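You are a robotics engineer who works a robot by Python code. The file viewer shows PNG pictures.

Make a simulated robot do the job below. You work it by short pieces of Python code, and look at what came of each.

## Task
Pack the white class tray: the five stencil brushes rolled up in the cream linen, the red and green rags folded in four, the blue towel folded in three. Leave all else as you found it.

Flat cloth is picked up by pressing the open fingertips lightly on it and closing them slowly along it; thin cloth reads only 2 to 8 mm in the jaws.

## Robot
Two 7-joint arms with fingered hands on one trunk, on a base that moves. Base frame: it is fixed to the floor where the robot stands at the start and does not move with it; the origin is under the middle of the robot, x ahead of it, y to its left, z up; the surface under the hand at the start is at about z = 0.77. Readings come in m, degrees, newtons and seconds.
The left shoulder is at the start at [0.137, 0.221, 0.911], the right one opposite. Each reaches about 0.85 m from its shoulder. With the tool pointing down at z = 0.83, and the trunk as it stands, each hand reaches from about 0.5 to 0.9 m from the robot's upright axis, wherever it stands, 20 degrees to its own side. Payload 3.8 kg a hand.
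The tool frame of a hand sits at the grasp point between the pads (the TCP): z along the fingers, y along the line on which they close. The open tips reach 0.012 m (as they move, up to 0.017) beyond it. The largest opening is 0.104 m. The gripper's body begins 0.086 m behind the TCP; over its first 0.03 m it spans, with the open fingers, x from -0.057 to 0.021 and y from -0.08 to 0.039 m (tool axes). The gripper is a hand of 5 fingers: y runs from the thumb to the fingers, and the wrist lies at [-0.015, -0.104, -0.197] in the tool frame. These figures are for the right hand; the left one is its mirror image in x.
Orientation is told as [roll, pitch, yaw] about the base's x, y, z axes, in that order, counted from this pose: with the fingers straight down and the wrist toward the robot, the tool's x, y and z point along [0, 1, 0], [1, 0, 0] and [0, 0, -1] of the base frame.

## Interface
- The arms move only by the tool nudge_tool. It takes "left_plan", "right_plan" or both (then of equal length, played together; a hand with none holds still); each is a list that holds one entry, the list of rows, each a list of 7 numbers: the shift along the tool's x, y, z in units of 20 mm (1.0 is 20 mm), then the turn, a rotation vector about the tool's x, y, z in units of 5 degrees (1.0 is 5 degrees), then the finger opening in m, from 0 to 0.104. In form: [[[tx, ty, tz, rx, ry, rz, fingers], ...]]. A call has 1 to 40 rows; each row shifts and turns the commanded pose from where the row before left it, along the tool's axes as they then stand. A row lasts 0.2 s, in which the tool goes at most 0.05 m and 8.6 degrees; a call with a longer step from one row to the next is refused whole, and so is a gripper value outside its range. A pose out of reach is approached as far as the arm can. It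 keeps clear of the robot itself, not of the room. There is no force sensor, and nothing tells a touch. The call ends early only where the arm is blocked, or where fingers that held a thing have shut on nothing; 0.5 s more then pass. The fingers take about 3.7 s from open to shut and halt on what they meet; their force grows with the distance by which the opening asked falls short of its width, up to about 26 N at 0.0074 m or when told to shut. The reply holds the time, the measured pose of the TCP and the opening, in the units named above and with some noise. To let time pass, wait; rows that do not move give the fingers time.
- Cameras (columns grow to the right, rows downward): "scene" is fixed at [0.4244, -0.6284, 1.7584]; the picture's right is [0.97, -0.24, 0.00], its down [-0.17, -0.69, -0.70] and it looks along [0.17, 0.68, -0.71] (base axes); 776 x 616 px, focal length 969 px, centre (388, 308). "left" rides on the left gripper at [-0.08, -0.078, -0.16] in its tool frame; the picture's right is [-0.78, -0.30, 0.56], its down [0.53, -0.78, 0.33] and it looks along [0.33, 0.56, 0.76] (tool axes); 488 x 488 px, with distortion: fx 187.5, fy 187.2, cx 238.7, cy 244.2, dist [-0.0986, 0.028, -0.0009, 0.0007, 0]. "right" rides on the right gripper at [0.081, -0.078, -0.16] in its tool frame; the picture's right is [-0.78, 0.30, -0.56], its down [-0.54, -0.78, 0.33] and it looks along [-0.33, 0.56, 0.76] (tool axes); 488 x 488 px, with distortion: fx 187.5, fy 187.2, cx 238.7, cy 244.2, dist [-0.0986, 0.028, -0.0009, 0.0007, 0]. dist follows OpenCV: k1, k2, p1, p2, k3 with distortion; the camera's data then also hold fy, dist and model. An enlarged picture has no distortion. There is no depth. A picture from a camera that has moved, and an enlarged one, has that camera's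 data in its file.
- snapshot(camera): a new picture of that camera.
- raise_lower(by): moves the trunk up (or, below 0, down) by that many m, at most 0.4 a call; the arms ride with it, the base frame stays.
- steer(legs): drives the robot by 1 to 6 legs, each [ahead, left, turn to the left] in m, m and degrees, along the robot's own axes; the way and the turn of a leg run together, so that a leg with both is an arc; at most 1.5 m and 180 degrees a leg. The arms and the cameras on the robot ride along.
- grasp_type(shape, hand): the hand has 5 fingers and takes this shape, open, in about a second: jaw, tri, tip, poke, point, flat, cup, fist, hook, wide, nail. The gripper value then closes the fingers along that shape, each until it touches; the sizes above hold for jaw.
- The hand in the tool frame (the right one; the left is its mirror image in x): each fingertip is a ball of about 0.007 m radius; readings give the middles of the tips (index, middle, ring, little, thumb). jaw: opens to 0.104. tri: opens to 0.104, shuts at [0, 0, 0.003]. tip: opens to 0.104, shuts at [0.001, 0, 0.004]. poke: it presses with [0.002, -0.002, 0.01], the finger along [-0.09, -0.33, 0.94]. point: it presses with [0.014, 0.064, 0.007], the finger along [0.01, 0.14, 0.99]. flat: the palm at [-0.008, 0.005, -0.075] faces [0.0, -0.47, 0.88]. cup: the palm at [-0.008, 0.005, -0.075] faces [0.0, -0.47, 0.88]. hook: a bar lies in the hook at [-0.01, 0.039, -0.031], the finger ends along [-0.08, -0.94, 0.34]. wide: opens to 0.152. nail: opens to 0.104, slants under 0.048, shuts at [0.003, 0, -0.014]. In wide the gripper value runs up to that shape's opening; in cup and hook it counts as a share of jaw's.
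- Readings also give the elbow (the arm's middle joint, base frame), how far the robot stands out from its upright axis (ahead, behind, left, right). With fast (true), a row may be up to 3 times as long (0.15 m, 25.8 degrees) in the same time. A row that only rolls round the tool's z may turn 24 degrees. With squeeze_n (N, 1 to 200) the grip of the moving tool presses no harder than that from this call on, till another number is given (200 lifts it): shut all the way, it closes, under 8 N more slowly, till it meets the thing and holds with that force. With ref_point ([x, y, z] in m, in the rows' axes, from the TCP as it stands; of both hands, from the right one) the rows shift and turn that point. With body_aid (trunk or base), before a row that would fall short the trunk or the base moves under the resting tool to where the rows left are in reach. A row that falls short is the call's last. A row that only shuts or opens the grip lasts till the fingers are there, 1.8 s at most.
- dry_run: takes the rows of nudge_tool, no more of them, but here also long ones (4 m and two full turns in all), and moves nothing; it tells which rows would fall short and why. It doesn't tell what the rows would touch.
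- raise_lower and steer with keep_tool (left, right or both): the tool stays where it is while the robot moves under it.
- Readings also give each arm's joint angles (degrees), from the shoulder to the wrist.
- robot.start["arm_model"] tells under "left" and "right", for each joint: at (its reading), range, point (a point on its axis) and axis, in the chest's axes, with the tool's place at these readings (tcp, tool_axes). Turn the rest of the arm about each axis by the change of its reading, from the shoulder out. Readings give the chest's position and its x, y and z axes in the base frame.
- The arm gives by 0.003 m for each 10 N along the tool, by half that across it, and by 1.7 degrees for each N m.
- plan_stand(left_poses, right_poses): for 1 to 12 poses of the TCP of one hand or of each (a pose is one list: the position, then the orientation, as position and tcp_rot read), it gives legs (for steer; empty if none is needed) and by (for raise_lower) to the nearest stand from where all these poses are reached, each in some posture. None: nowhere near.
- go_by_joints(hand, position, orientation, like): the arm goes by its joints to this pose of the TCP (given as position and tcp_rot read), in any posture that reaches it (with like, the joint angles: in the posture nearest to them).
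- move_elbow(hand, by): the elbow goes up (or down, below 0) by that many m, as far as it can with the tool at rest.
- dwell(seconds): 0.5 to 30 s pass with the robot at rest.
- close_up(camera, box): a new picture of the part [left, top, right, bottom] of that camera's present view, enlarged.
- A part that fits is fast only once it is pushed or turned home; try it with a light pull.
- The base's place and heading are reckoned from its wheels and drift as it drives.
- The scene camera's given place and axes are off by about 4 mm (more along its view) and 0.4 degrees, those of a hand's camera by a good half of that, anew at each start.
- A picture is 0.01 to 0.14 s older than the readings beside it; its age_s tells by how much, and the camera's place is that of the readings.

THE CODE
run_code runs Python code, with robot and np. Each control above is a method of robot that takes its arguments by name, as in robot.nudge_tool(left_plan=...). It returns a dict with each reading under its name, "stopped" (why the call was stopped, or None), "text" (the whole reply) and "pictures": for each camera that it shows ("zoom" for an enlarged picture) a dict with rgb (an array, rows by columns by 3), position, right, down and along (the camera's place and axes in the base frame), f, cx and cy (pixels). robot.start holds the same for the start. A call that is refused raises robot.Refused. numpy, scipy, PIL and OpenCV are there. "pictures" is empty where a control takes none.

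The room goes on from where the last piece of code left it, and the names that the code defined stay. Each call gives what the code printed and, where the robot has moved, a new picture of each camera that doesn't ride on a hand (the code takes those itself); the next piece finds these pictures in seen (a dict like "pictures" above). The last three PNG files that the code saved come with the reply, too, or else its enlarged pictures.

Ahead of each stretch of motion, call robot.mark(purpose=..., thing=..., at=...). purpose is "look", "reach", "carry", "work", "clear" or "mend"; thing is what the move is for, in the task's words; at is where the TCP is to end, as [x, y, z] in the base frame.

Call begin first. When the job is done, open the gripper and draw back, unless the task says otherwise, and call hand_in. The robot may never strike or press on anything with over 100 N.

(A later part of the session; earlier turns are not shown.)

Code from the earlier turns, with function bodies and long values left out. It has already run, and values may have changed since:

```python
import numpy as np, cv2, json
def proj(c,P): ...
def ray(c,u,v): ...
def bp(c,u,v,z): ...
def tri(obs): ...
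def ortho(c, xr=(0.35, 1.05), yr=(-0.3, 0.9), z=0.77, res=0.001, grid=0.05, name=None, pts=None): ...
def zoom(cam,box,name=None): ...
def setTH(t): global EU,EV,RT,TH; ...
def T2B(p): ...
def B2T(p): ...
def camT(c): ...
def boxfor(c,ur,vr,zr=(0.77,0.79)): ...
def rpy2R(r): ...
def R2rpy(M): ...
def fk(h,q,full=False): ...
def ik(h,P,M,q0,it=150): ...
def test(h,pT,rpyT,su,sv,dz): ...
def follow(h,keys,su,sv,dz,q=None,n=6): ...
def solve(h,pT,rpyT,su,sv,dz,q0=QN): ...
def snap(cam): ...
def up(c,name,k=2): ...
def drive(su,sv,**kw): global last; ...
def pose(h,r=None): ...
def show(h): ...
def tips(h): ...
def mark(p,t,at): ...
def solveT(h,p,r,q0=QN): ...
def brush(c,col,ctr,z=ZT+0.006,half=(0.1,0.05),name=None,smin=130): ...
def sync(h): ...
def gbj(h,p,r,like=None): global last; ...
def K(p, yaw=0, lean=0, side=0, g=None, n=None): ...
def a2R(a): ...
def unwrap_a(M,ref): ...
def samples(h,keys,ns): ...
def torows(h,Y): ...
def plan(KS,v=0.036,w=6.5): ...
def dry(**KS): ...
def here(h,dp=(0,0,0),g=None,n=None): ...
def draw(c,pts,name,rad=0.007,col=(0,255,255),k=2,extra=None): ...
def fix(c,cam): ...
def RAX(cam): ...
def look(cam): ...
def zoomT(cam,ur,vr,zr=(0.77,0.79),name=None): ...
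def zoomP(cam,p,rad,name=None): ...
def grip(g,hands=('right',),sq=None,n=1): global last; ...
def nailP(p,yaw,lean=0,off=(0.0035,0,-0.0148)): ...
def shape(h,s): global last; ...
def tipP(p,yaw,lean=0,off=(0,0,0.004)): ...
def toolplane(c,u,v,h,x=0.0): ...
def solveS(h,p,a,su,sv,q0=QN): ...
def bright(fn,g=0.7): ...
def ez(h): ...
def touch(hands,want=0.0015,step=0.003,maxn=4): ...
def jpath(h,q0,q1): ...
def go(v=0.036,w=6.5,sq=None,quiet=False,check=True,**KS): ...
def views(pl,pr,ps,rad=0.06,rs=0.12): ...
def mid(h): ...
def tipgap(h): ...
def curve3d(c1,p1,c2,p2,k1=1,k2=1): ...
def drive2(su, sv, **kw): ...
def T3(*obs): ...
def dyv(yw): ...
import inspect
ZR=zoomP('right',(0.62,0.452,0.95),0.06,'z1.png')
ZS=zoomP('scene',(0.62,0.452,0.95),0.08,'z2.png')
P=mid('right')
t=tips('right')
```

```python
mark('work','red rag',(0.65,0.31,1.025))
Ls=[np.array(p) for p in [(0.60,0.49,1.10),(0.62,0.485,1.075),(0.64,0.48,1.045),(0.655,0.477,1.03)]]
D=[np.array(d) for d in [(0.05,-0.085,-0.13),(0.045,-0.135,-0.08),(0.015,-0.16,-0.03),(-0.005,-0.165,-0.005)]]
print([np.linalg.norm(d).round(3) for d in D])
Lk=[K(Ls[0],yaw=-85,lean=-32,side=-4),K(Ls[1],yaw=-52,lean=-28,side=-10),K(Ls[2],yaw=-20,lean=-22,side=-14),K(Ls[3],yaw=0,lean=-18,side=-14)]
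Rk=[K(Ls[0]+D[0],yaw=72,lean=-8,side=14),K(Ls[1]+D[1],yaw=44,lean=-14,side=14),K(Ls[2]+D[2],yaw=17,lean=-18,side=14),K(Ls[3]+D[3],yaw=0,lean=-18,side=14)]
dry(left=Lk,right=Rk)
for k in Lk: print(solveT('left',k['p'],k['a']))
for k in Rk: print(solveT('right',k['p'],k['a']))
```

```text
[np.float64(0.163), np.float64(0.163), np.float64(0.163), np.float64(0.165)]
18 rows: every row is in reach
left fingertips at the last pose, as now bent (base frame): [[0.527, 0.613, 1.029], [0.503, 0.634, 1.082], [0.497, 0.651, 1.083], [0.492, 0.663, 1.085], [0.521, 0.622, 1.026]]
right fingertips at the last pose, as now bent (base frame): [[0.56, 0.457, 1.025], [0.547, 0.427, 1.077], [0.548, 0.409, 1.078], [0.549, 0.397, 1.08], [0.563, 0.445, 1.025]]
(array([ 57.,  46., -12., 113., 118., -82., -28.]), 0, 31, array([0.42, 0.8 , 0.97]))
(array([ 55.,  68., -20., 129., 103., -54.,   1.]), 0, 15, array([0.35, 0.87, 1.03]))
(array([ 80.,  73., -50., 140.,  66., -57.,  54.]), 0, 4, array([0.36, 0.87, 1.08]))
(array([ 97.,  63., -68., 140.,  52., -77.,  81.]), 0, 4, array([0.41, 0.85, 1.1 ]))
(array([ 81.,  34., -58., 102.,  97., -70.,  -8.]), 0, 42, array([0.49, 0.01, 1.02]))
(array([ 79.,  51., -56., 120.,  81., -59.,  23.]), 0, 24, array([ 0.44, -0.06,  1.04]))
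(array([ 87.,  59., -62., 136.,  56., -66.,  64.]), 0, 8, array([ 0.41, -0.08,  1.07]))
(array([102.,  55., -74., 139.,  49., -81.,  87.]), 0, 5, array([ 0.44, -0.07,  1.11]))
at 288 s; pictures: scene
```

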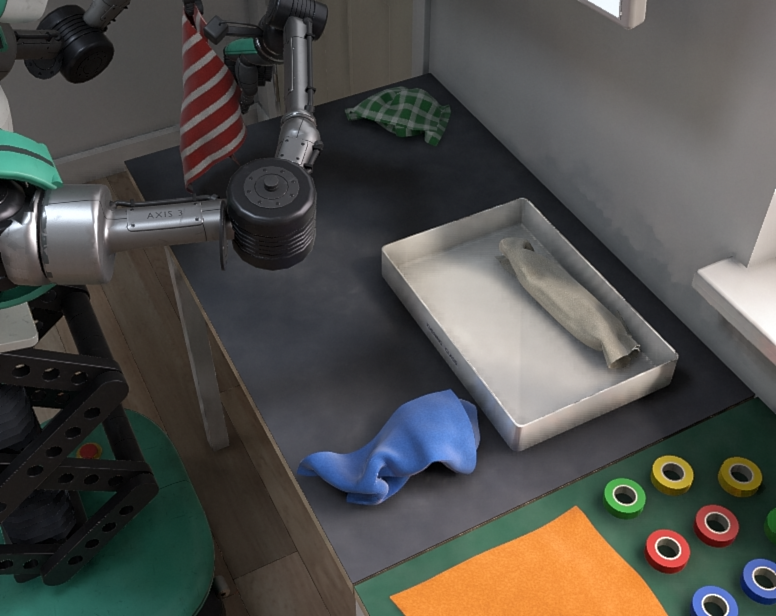

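```python
mark('work','red rag',(0.695,0.305,1.02))
Ls=[np.array(p) for p in [(0.61,0.49,1.10),(0.645,0.483,1.07),(0.68,0.476,1.04),(0.70,0.47,1.025)]]
Lk=[K(Ls[0],yaw=-85,lean=-32,side=-4),K(Ls[1],yaw=-52,lean=-26,side=-10),K(Ls[2],yaw=-20,lean=-18,side=-14),K(Ls[3],yaw=0,lean=-12,side=-14)]
Rk=[K(Ls[0]+D[0],yaw=72,lean=-6,side=14),K(Ls[1]+D[1],yaw=44,lean=-10,side=14),K(Ls[2]+D[2],yaw=17,lean=-12,side=14),K(Ls[3]+D[3],yaw=0,lean=-12,side=14)]
go(left=Lk,right=Rk,v=0.025)
print(tipgap('right'),tipgap('left'))
HL=look('left');HR=look('right');up(HL,'a.png');up(HR,'b.png')
zoomP('scene',(0.70,0.39,0.93),0.17,'c.png')
```

```text
left [0.6999 0.4713 1.0246] [-14.1 -12.3   0.2] gap 0.0037 q [65.1, 38.7, -34.4, 127.5, 41.7, -95.3, 58.7] elbow [0.45 0.77 0.98] t 292.1
   err mm [-0.1  1.3 -0.4] rows 18
right [0.6953 0.3051 1.0197] [ 14.  -12.3   0. ] gap 0.0024 q [108.7, 53.5, -82.2, 127.3, 57.0, -73.0, 81.7] elbow [ 0.44 -0.06  1.13] t 292.1
   err mm [ 0.3  0.1 -0.3] rows 18
0.0123 0.0117
at 293 s; pictures: scene, a.png, b.png, c.png
```

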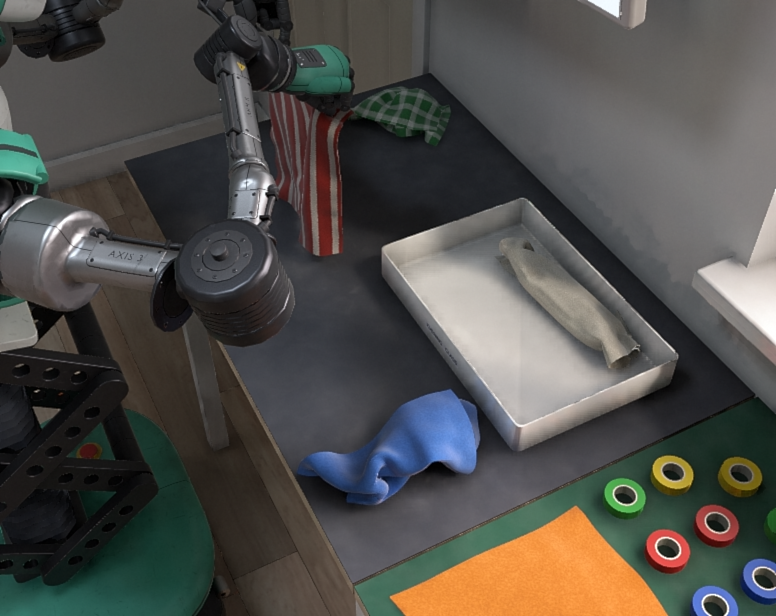

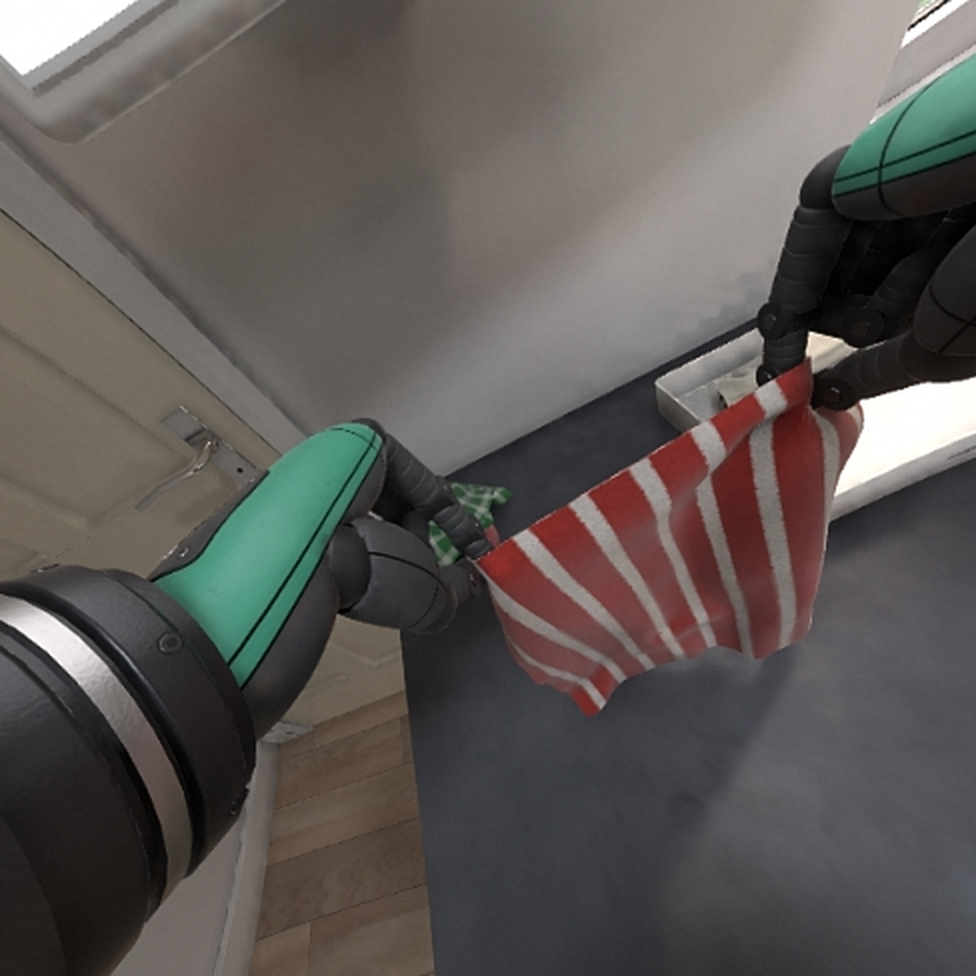

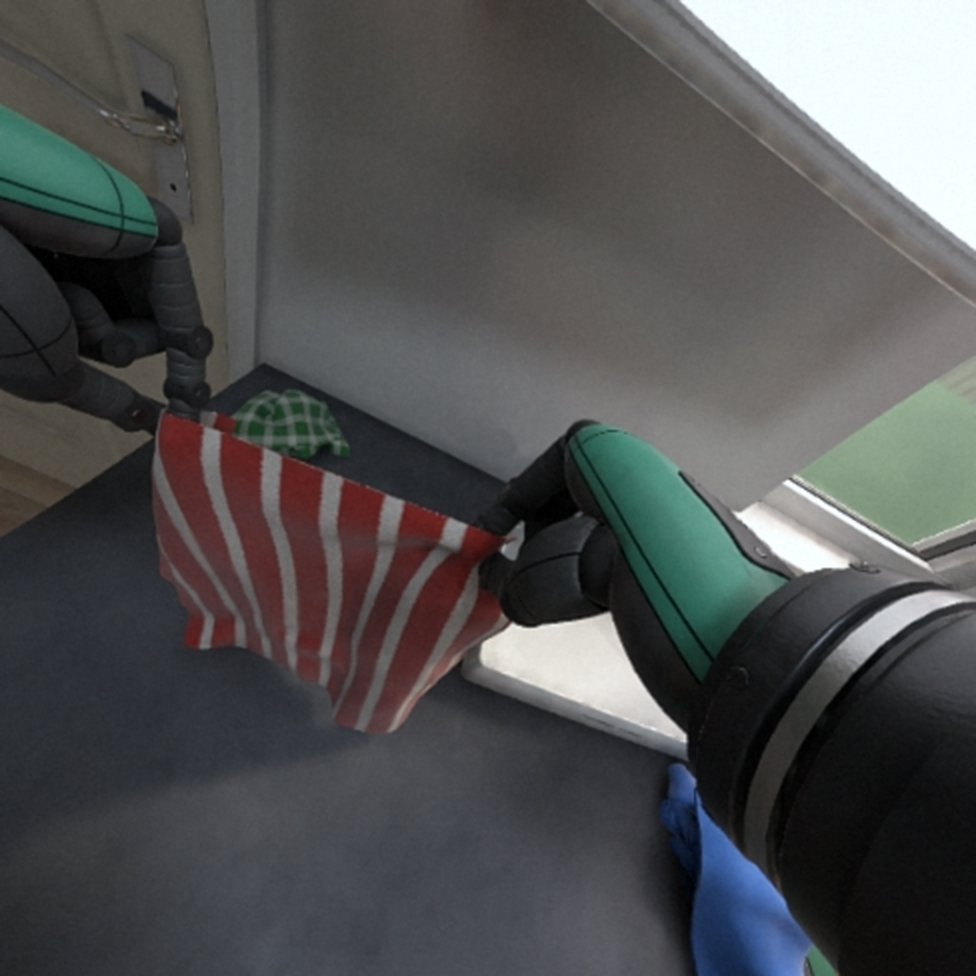

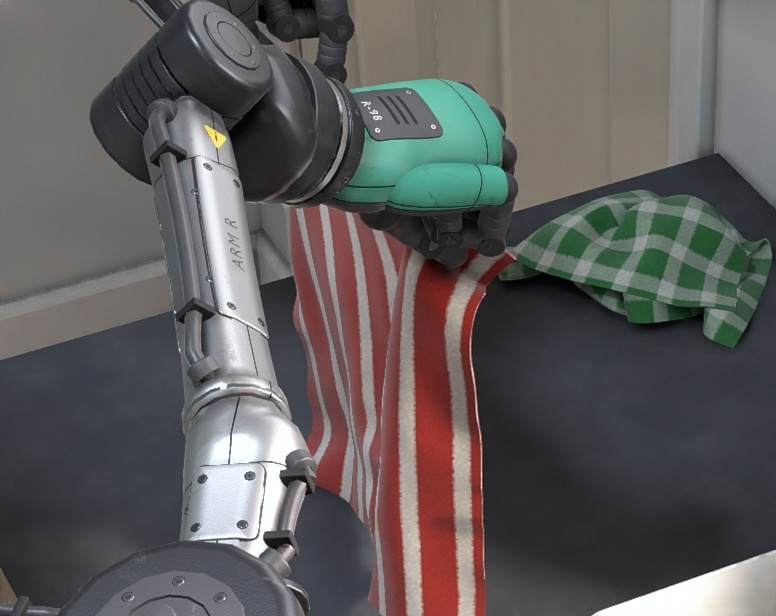

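```python
ZL=zoomP('left',(0.69,0.39,0.86),0.14,'z0.png');bright('z0.png')
ZR=zoomP('right',(0.69,0.39,0.86),0.14,'z1.png');bright('z1.png')
up(ZL,'z0.png');up(ZR,'z1.png')
ZS=zoomP('scene',(0.70,0.37,0.88),0.13,'z2.png')
```

```text
at 293 s; pictures: z0.png, z1.png, z2.png
```

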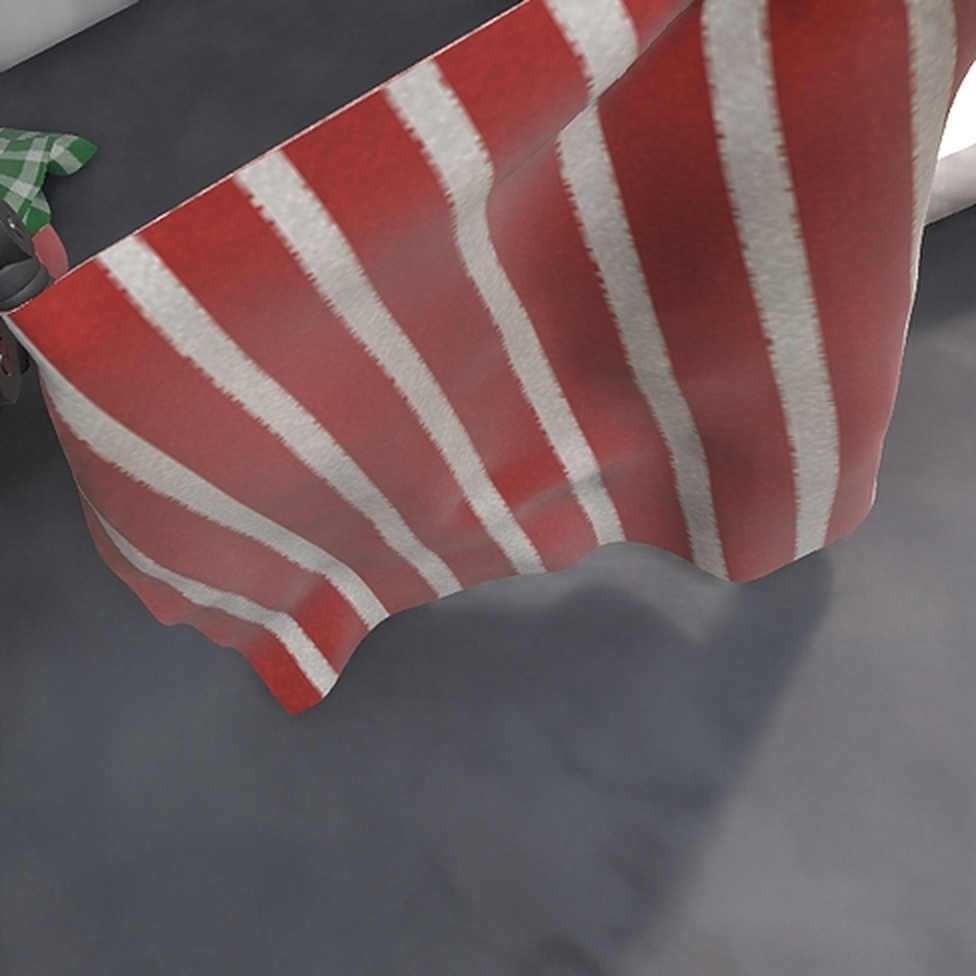

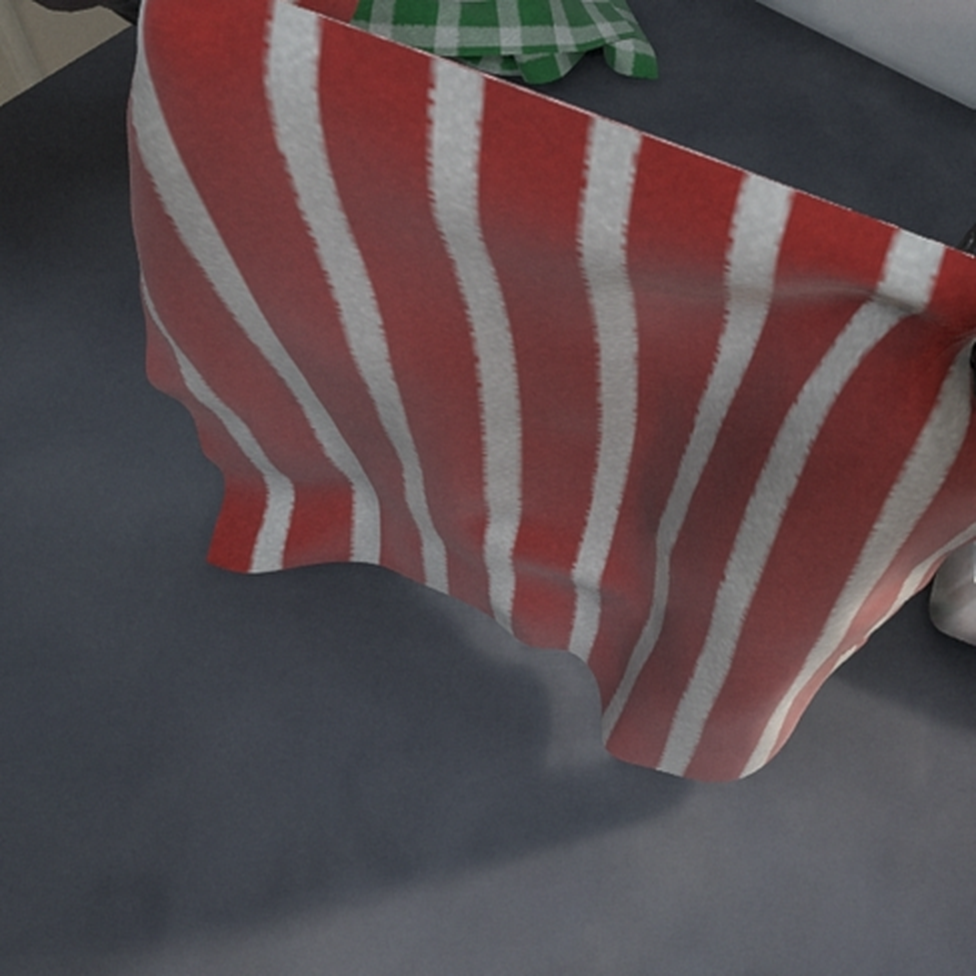

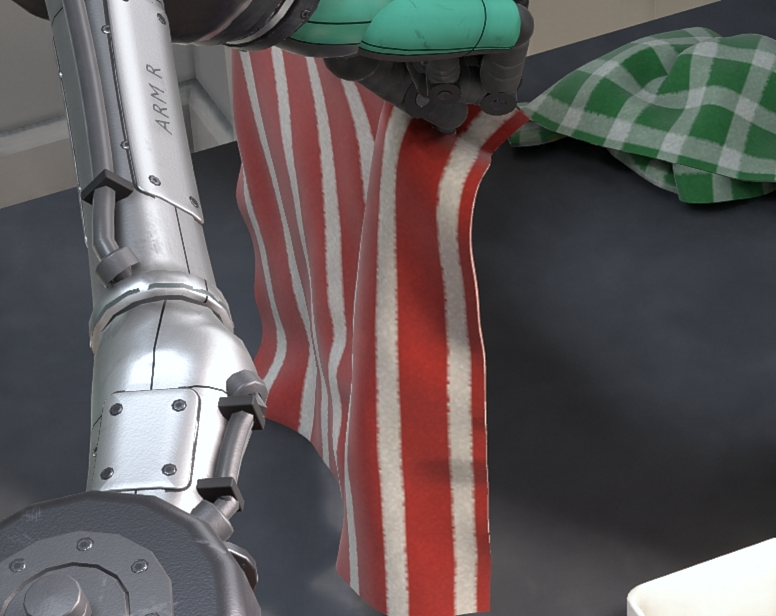

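```python
bot=[((292,714),(206,561)),((331,688),(266,572)),((381,620),(366,562)),((451,594),(438,589)),((530,573),(503,628)),((610,543),(578,656)),((710,572),(606,730)),((810,553),(672,773))]
for l,r in bot: print('bot',*T3((ZL,*l,2),(ZR,*r,2)))
top=[((118,245),(298,8)),((257,162),(460,66)),((409,72),(617,124))]
for l,r in top: print('top',*T3((ZL,*l,2),(ZR,*r,2)))
print(T3((ZR,750,776,2),(ZS,397,615,1)))
print(bp(ZS,490,611,0.815), bp(ZS,490,611,0.80))
```

```text
bot [0.6643 0.4829 0.7461] [0.0038 0.0038]
bot [0.6688 0.4651 0.7405] [0.0039 0.0039]
bot [0.6817 0.4352 0.7506] [0.0045 0.0045]
bot [0.6807 0.4063 0.7547] [0.0042 0.0042]
bot [0.6752 0.3773 0.7632] [0.0048 0.0048]
bot [0.6743 0.3476 0.7677] [0.0045 0.0045]
bot [0.6544 0.3269 0.7747] [0.0042 0.0042]
bot [0.6478 0.3004 0.7854] [0.0043 0.0043]
top [0.6972 0.4471 1.0247] [0.0033 0.0033]
top [0.6961 0.415  1.0313] [0.0034 0.0034]
top [0.6943 0.3838 1.0382] [0.0036 0.0036]
(array([0.652 , 0.2755, 0.7994]), array([0.004, 0.004]))
[0.68489686 0.24423662 0.815     ] [0.69157582 0.25946318 0.8       ]
at 293 s; pictures: none, as the robot has not moved
```

```python
def two(u,vc,z,w,lean=-12,side=14,yaw=0,g=None,n=None,du=0.0):
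    L=K((u+0.005+du/2,vc+w/2,z+0.005),yaw=yaw,lean=lean,side=-side,g=g,n=n)
    R=K((u-du/2,vc-w/2,z),yaw=-yaw,lean=lean,side=side,g=g,n=n)
    return L,R
def go2(keys,**kw):
    go(left=[k[0] for k in keys],right=[k[1] for k in keys],**kw)
mark('work','red rag',(0.775,0.335,0.915))
go2([two(0.70,0.395,0.985,0.165),two(0.735,0.412,0.955,0.165),two(0.775,0.418,0.915,0.165)],v=0.016)
print(tipgap('right'),tipgap('left'))
HL=look('left');HR=look('right');up(HL,'a.png');up(HR,'b.png')
zoomP('scene',(0.72,0.42,0.82),0.17,'c.png')
```

```text
left [0.7796 0.5022 0.9193] [-13.9 -12.3  -0.2] gap 0.0037 q [54.5, 40.7, -36.9, 113.3, 35.0, -74.0, 49.9] elbow [0.42 0.77 0.94] t 295.3
   err mm [-0.4  1.7 -0.7] rows 11
right [0.7753 0.336  0.9151] [ 14.1 -12.    0.1] gap 0.0024 q [98.3, 42.1, -89.7, 109.9, 42.5, -61.4, 83.1] elbow [ 0.48 -0.02  1.08] t 295.3
   err mm [0.3 0.5 0.1] rows 11
0.0123 0.0117
at 296 s; pictures: scene, a.png, b.png, c.png
```

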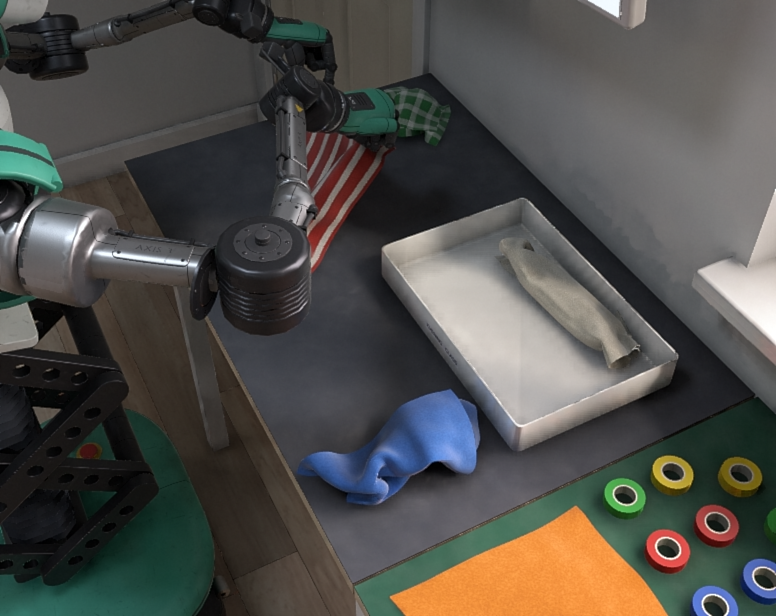

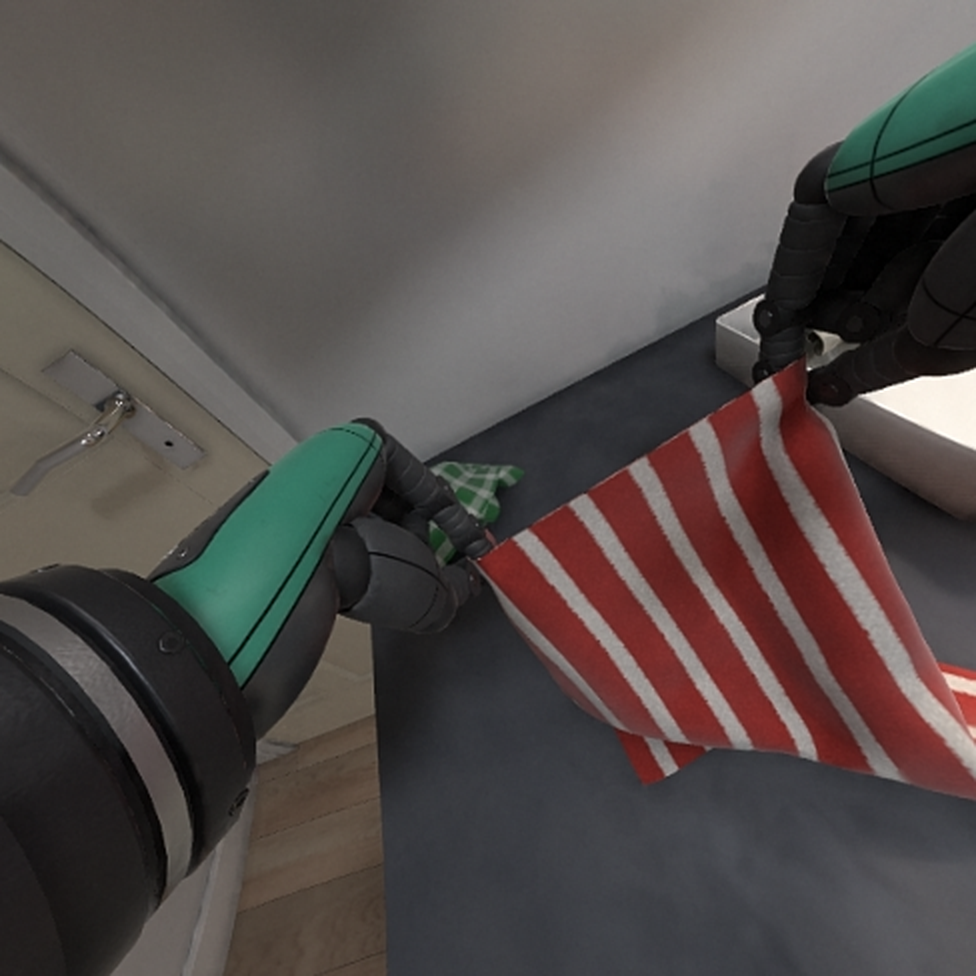

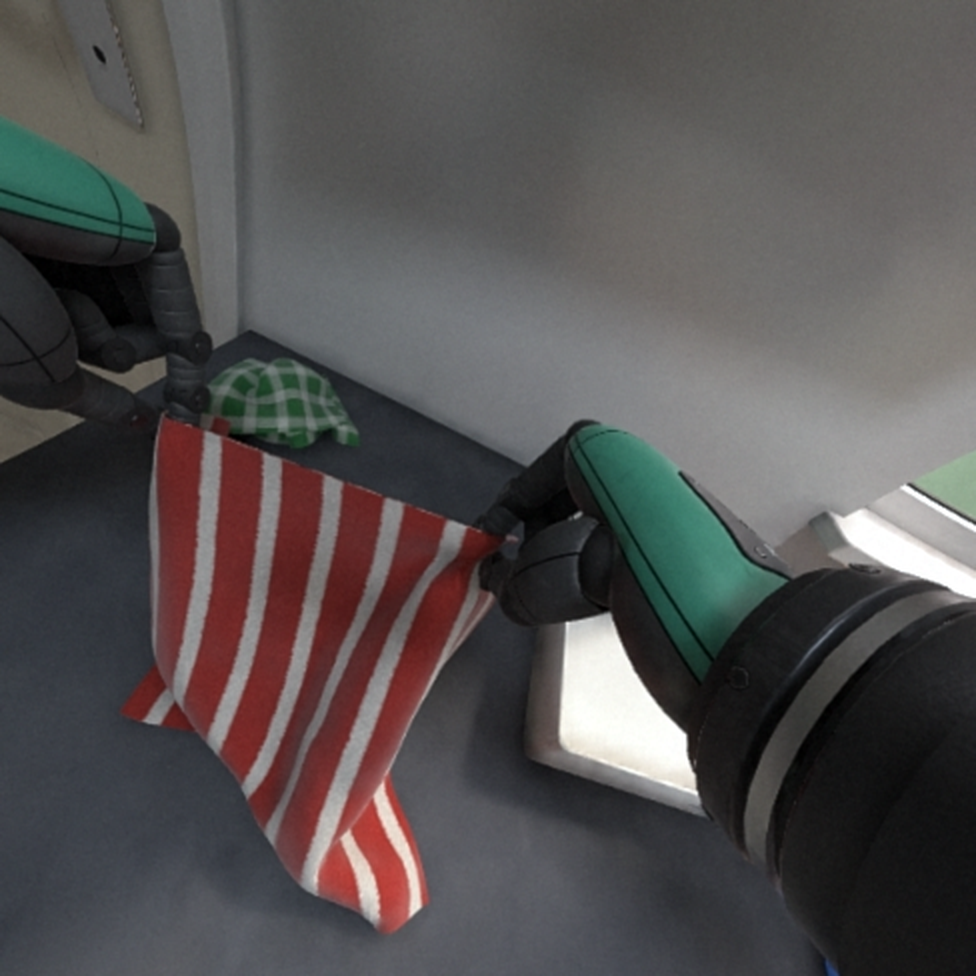

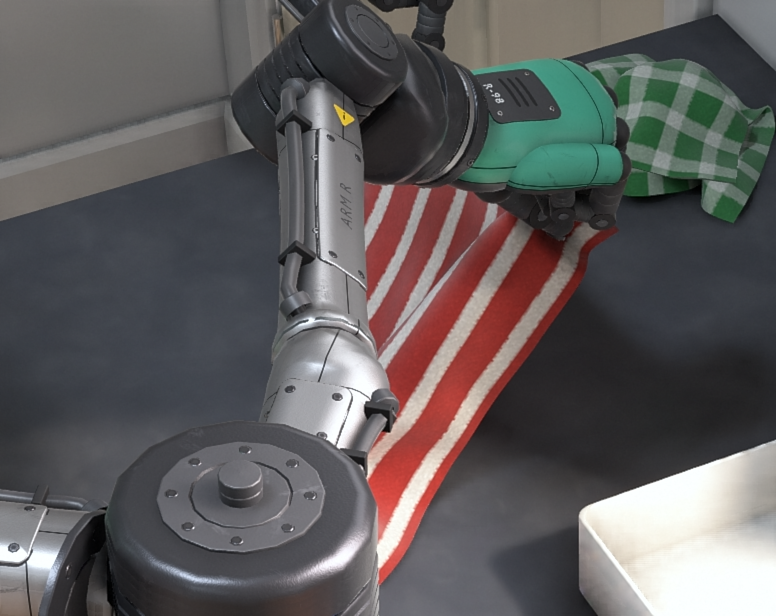

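```python
for nm,c,uv in [('d L',HL,(645,783)),('d R',HR,(122,713)),('c R',HR,(428,905)),('low R',HR,(385,933)),('bulge R',HR,(305,888)),('stripe2 L',HL,(680,770))]:
    print(nm,bp(c,uv[0]/2,uv[1]/2,0.774).round(3))
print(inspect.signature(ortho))
ortho(HR,(0.52,0.86),(0.2,0.62),z=0.774,name='a.png')
ortho(HL,(0.52,0.86),(0.2,0.62),z=0.778,name='b.png')
```

```text
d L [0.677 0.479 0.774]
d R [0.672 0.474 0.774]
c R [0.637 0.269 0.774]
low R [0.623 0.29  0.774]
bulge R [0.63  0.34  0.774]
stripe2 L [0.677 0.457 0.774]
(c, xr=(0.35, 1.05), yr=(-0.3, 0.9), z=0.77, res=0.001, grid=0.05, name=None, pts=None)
at 296 s; pictures: a.png, b.png
```

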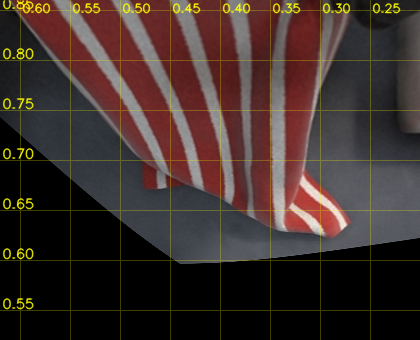

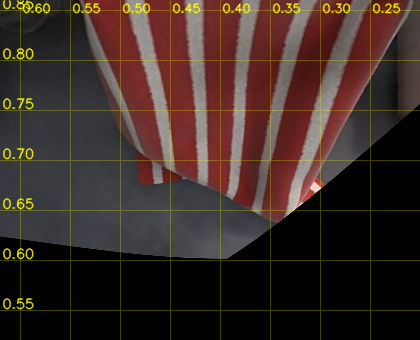

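```python
mark('work','red rag',(0.915,0.345,0.885))
go2([two(0.845,0.424,0.90,0.166,lean=-18),two(0.915,0.428,0.885,0.167,lean=-24)],v=0.022)
print(tipgap('right'),tipgap('left'))
HL=look('left');HR=look('right');up(HL,'a.png');up(HR,'b.png')
zoomP('scene',(0.80,0.42,0.80),0.17,'c.png')
```

```text
left [0.92   0.5127 0.8893] [-14.1 -24.    0.2] gap 0.0037 q [61.0, 29.3, -41.2, 81.9, 27.5, -47.6, 39.5] elbow [0.46 0.72 0.94] t 297.7
   err mm [ 0.   1.2 -0.7] rows 8
right [0.9155 0.3453 0.8842] [ 14.  -23.8  -0.2] gap 0.0024 q [92.9, 26.9, -91.6, 77.6, 28.2, -41.9, 82.1] elbow [0.52 0.05 1.06] t 297.7
   err mm [ 0.5  0.8 -0.8] rows 8
0.0123 0.0099
at 298 s; pictures: scene, a.png, b.png, c.png
```

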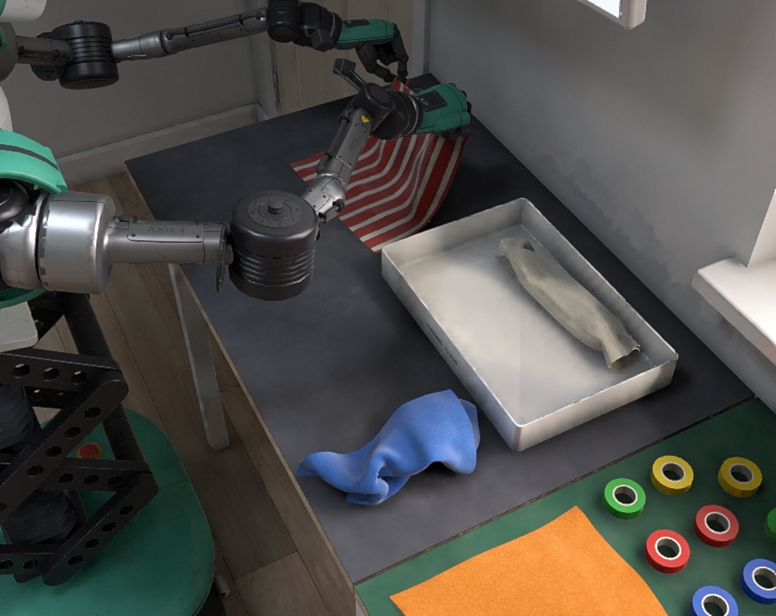

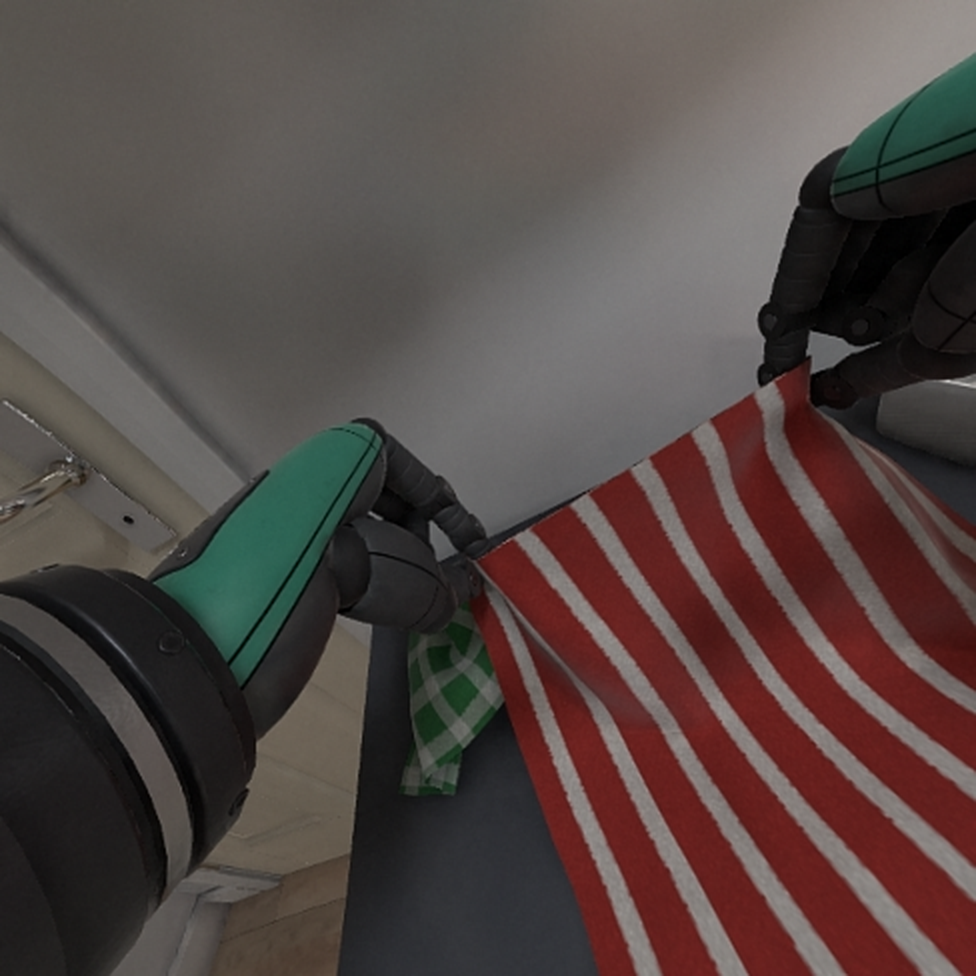

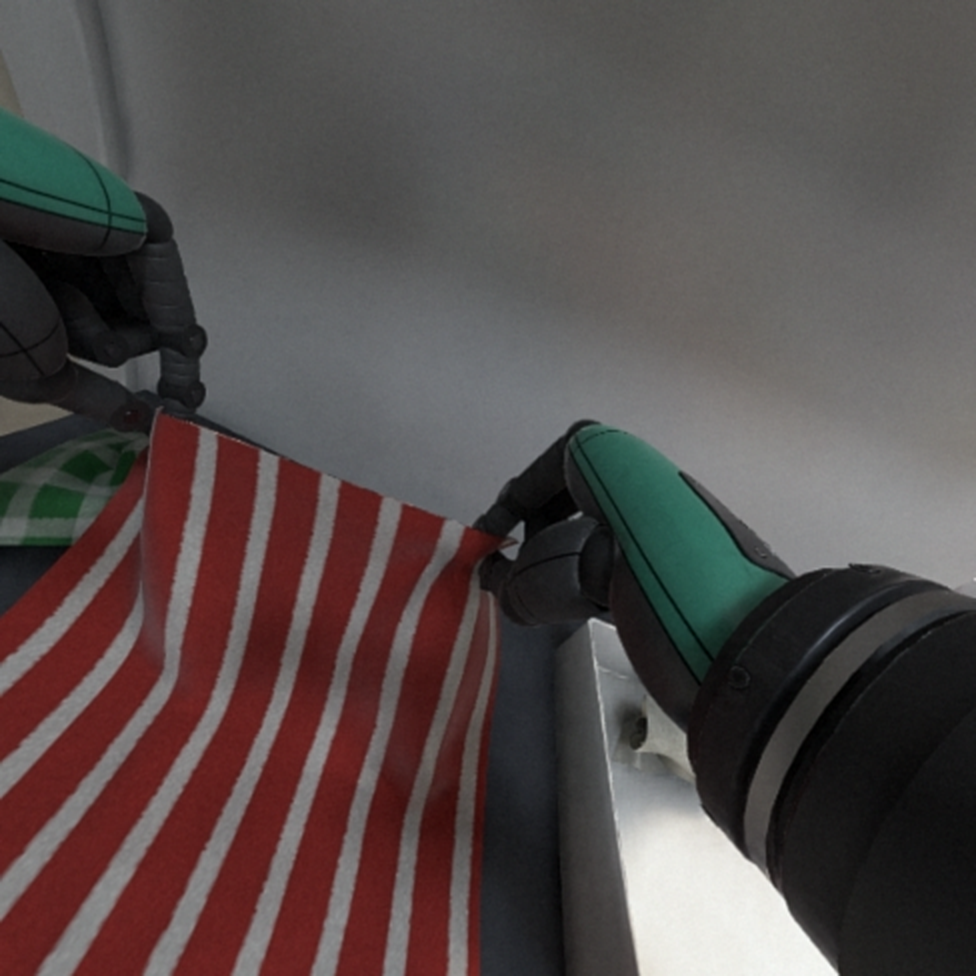

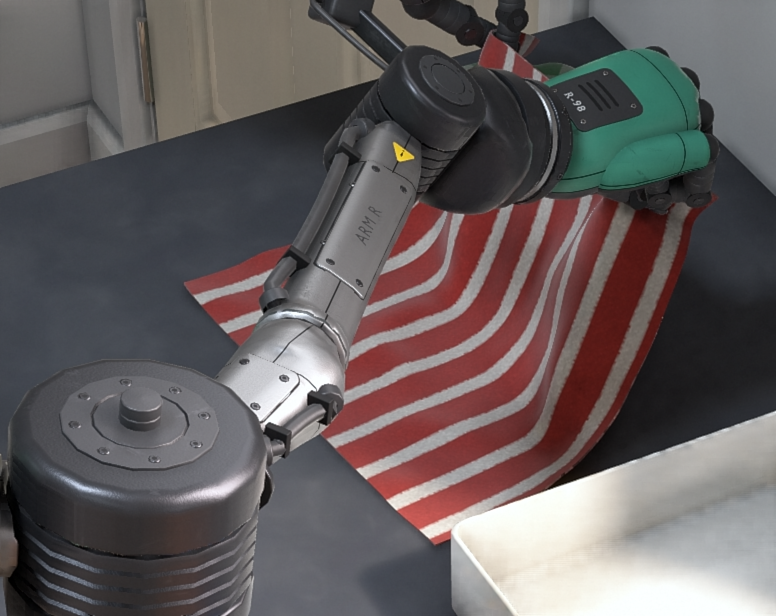

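```python
ZS=zoomP('scene',(0.80,0.42,0.80),0.17,'c.png')
d_=bp(ZS,184,282,0.773);c_=bp(ZS,435,544,0.773);print(d_,c_,np.linalg.norm(d_-c_))
ZR=zoomP('right',mid('left'),0.045,'z1.png');bright('z1.png')
ZL=zoomP('left',mid('right'),0.045,'z0.png');bright('z0.png')
Z2=zoomP('scene',mid('left'),0.05,'z2.png')
print(tips('left')[[0,4]],tips('right')[[0,4]])
```

```text
[0.72097001 0.52816876 0.773     ] [0.74810946 0.26234195 0.773     ] 0.26720861255458306
[[0.91730184 0.51067333 0.88908651]
 [0.91712458 0.52025073 0.88672388]] [[0.91502037 0.34850276 0.88327618]
 [0.91558012 0.33625342 0.88391678]]
at 298 s; pictures: z1.png, z0.png, z2.png
```

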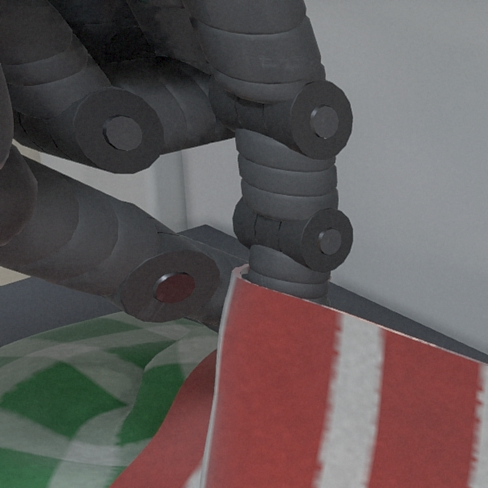

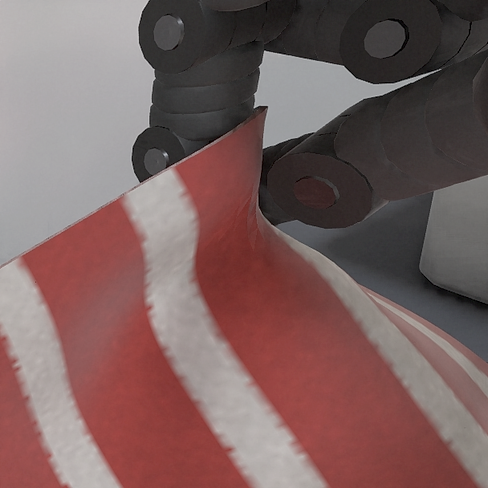

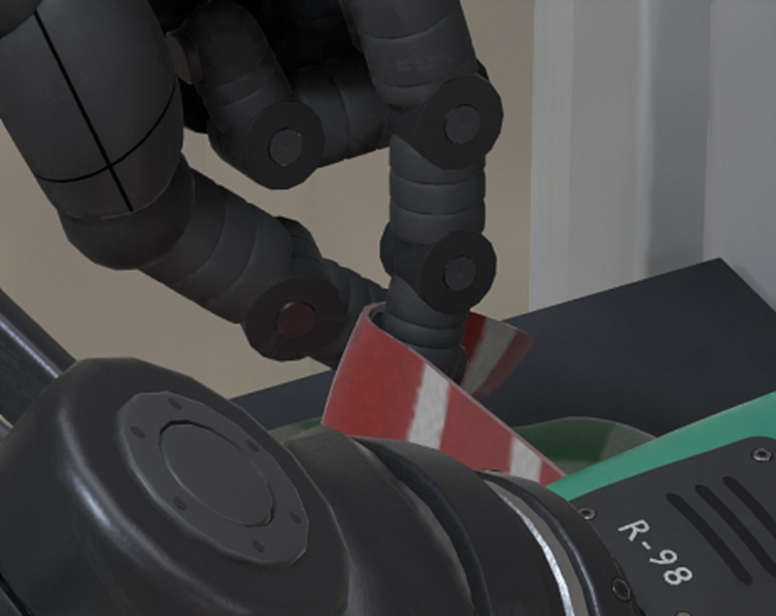

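```python
def two(u,vc,z,w,lean=-12,side=14,yaw=0,g=None,n=None,du=0.0,sideL=None,rot=0):
    L=K((u+0.005+du/2,vc+w/2,z+0.005),yaw=yaw+rot,lean=lean,side=-(side if sideL is None else sideL),g=g,n=n)
    R=K((u-du/2,vc-w/2,z),yaw=-yaw+rot,lean=lean,side=side,g=g,n=n)
    return L,R
mark('work','red rag',(0.762,0.308,0.80))
go2([two(0.868,0.412,0.884,0.166,lean=-26,du=-0.008,side=12,sideL=14,rot=2),two(0.812,0.401,0.862,0.165,lean=-28,du=-0.015,side=10,sideL=14,rot=4),two(0.775,0.394,0.83,0.165,lean=-30,du=-0.017,side=9,sideL=14,rot=5),two(0.755,0.391,0.803,0.165,lean=-30,du=-0.017,side=9,sideL=14,rot=5)],v=0.02)
print(tipgap('right'),tipgap('left'))
HL=look('left');HR=look('right');up(HL,'a.png');up(HR,'b.png')
ZS=zoomP('scene',(0.78,0.40,0.80),0.17,'c.png')
```

```text
left [0.7507 0.4743 0.8075] [-14.3 -30.    5. ] gap 0.0037 q [27.4, 36.7, -40.6, 118.2, -11.7, -54.0, 67.8] elbow [0.34 0.76 0.87] t 300.7
   err mm [-0.8  0.8 -0.5] rows 12
right [0.7638 0.309  0.803 ] [  8.9 -30.    5. ] gap 0.0024 q [78.9, 47.1, -96.4, 113.2, -6.2, -54.4, 100.4] elbow [ 0.45 -0.04  1.01] t 300.7
   err mm [0.3 0.5 0. ] rows 12
0.0123 0.0099
at 301 s; pictures: scene, a.png, b.png, c.png
```

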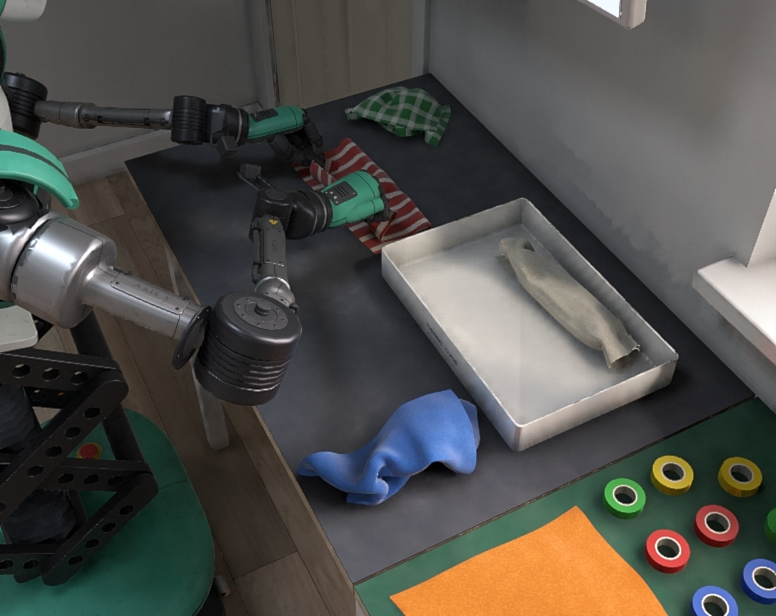

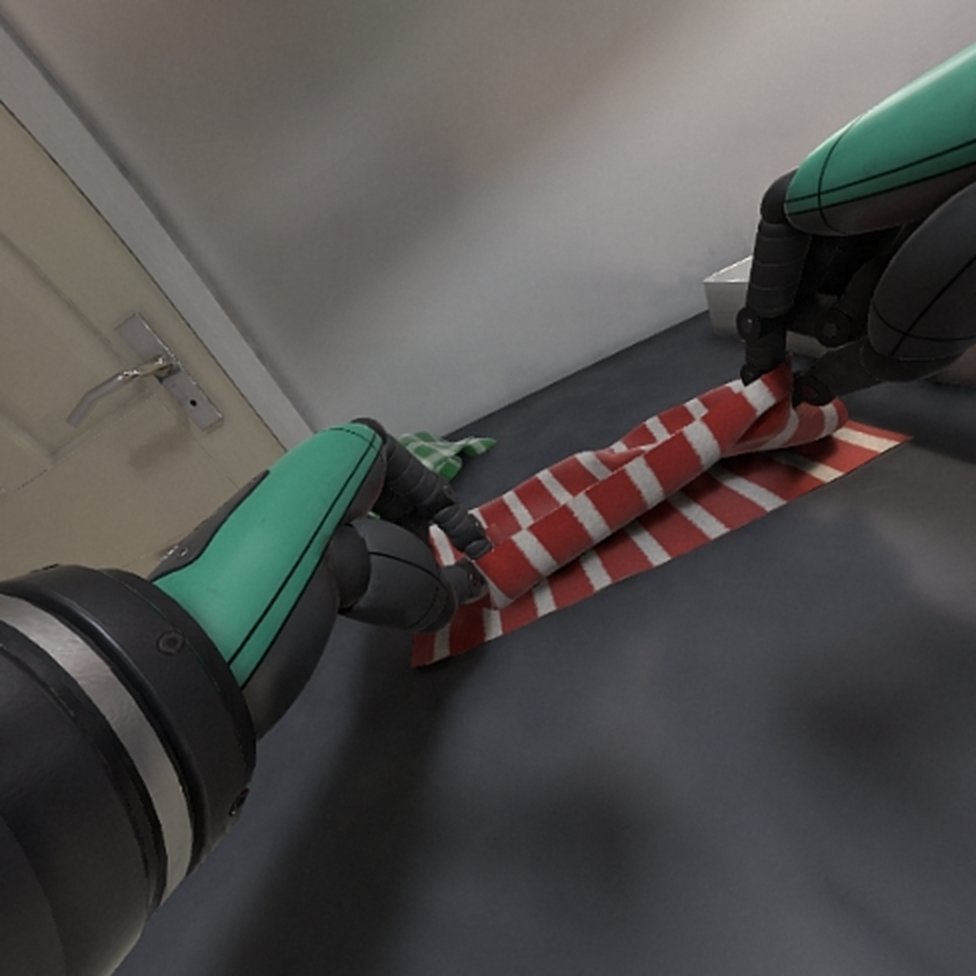

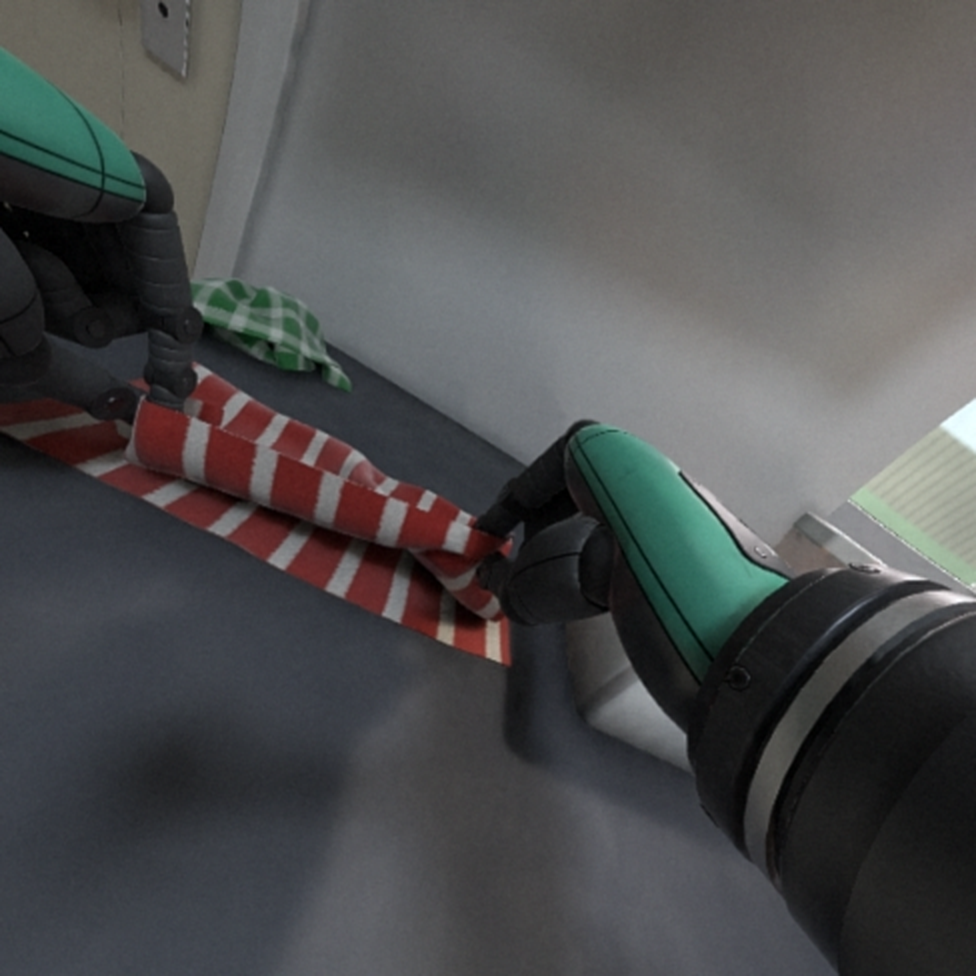

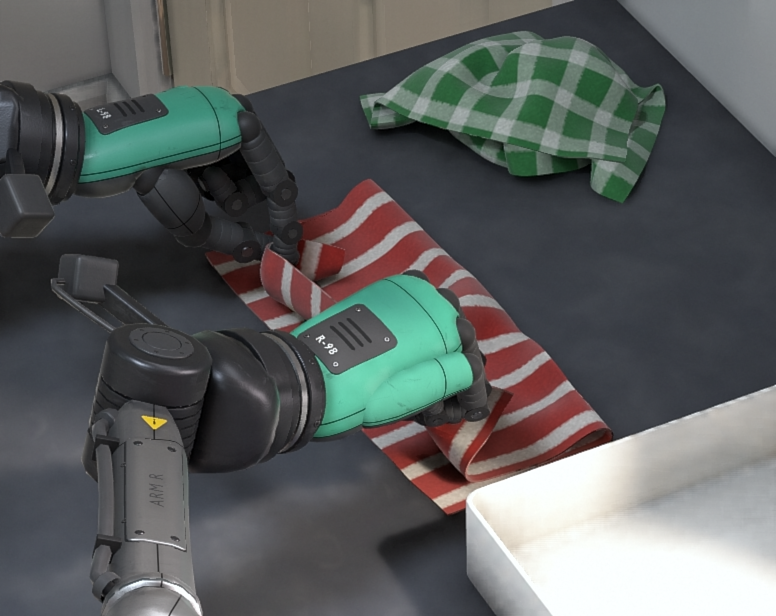

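```python
for nm,uv,z in [('creaseL',(370,180),0.782),('creaseR',(612,437),0.777),('d',(206,254),0.773),('c',(446,514),0.773),('mid crease',(480,282),0.785)]:
    print(nm,bp(ZS,*uv,z).round(3))
ortho(look('scene'),(0.66,0.92),(0.2,0.6),z=0.775,res=0.0005,name='a.png')
views(None,(0.75,0.48,0.79),None,0.06)
zoomP('left',(0.77,0.3,0.79),0.06,'z0.png');bright('z0.png')
```

```text
creaseL [0.834 0.537 0.782]
creaseR [0.851 0.272 0.777]
d [0.723 0.527 0.773]
c [0.746 0.262 0.773]
mid crease [0.845 0.416 0.785]
at 301 s; pictures: a.png, z1.png, z0.png
```

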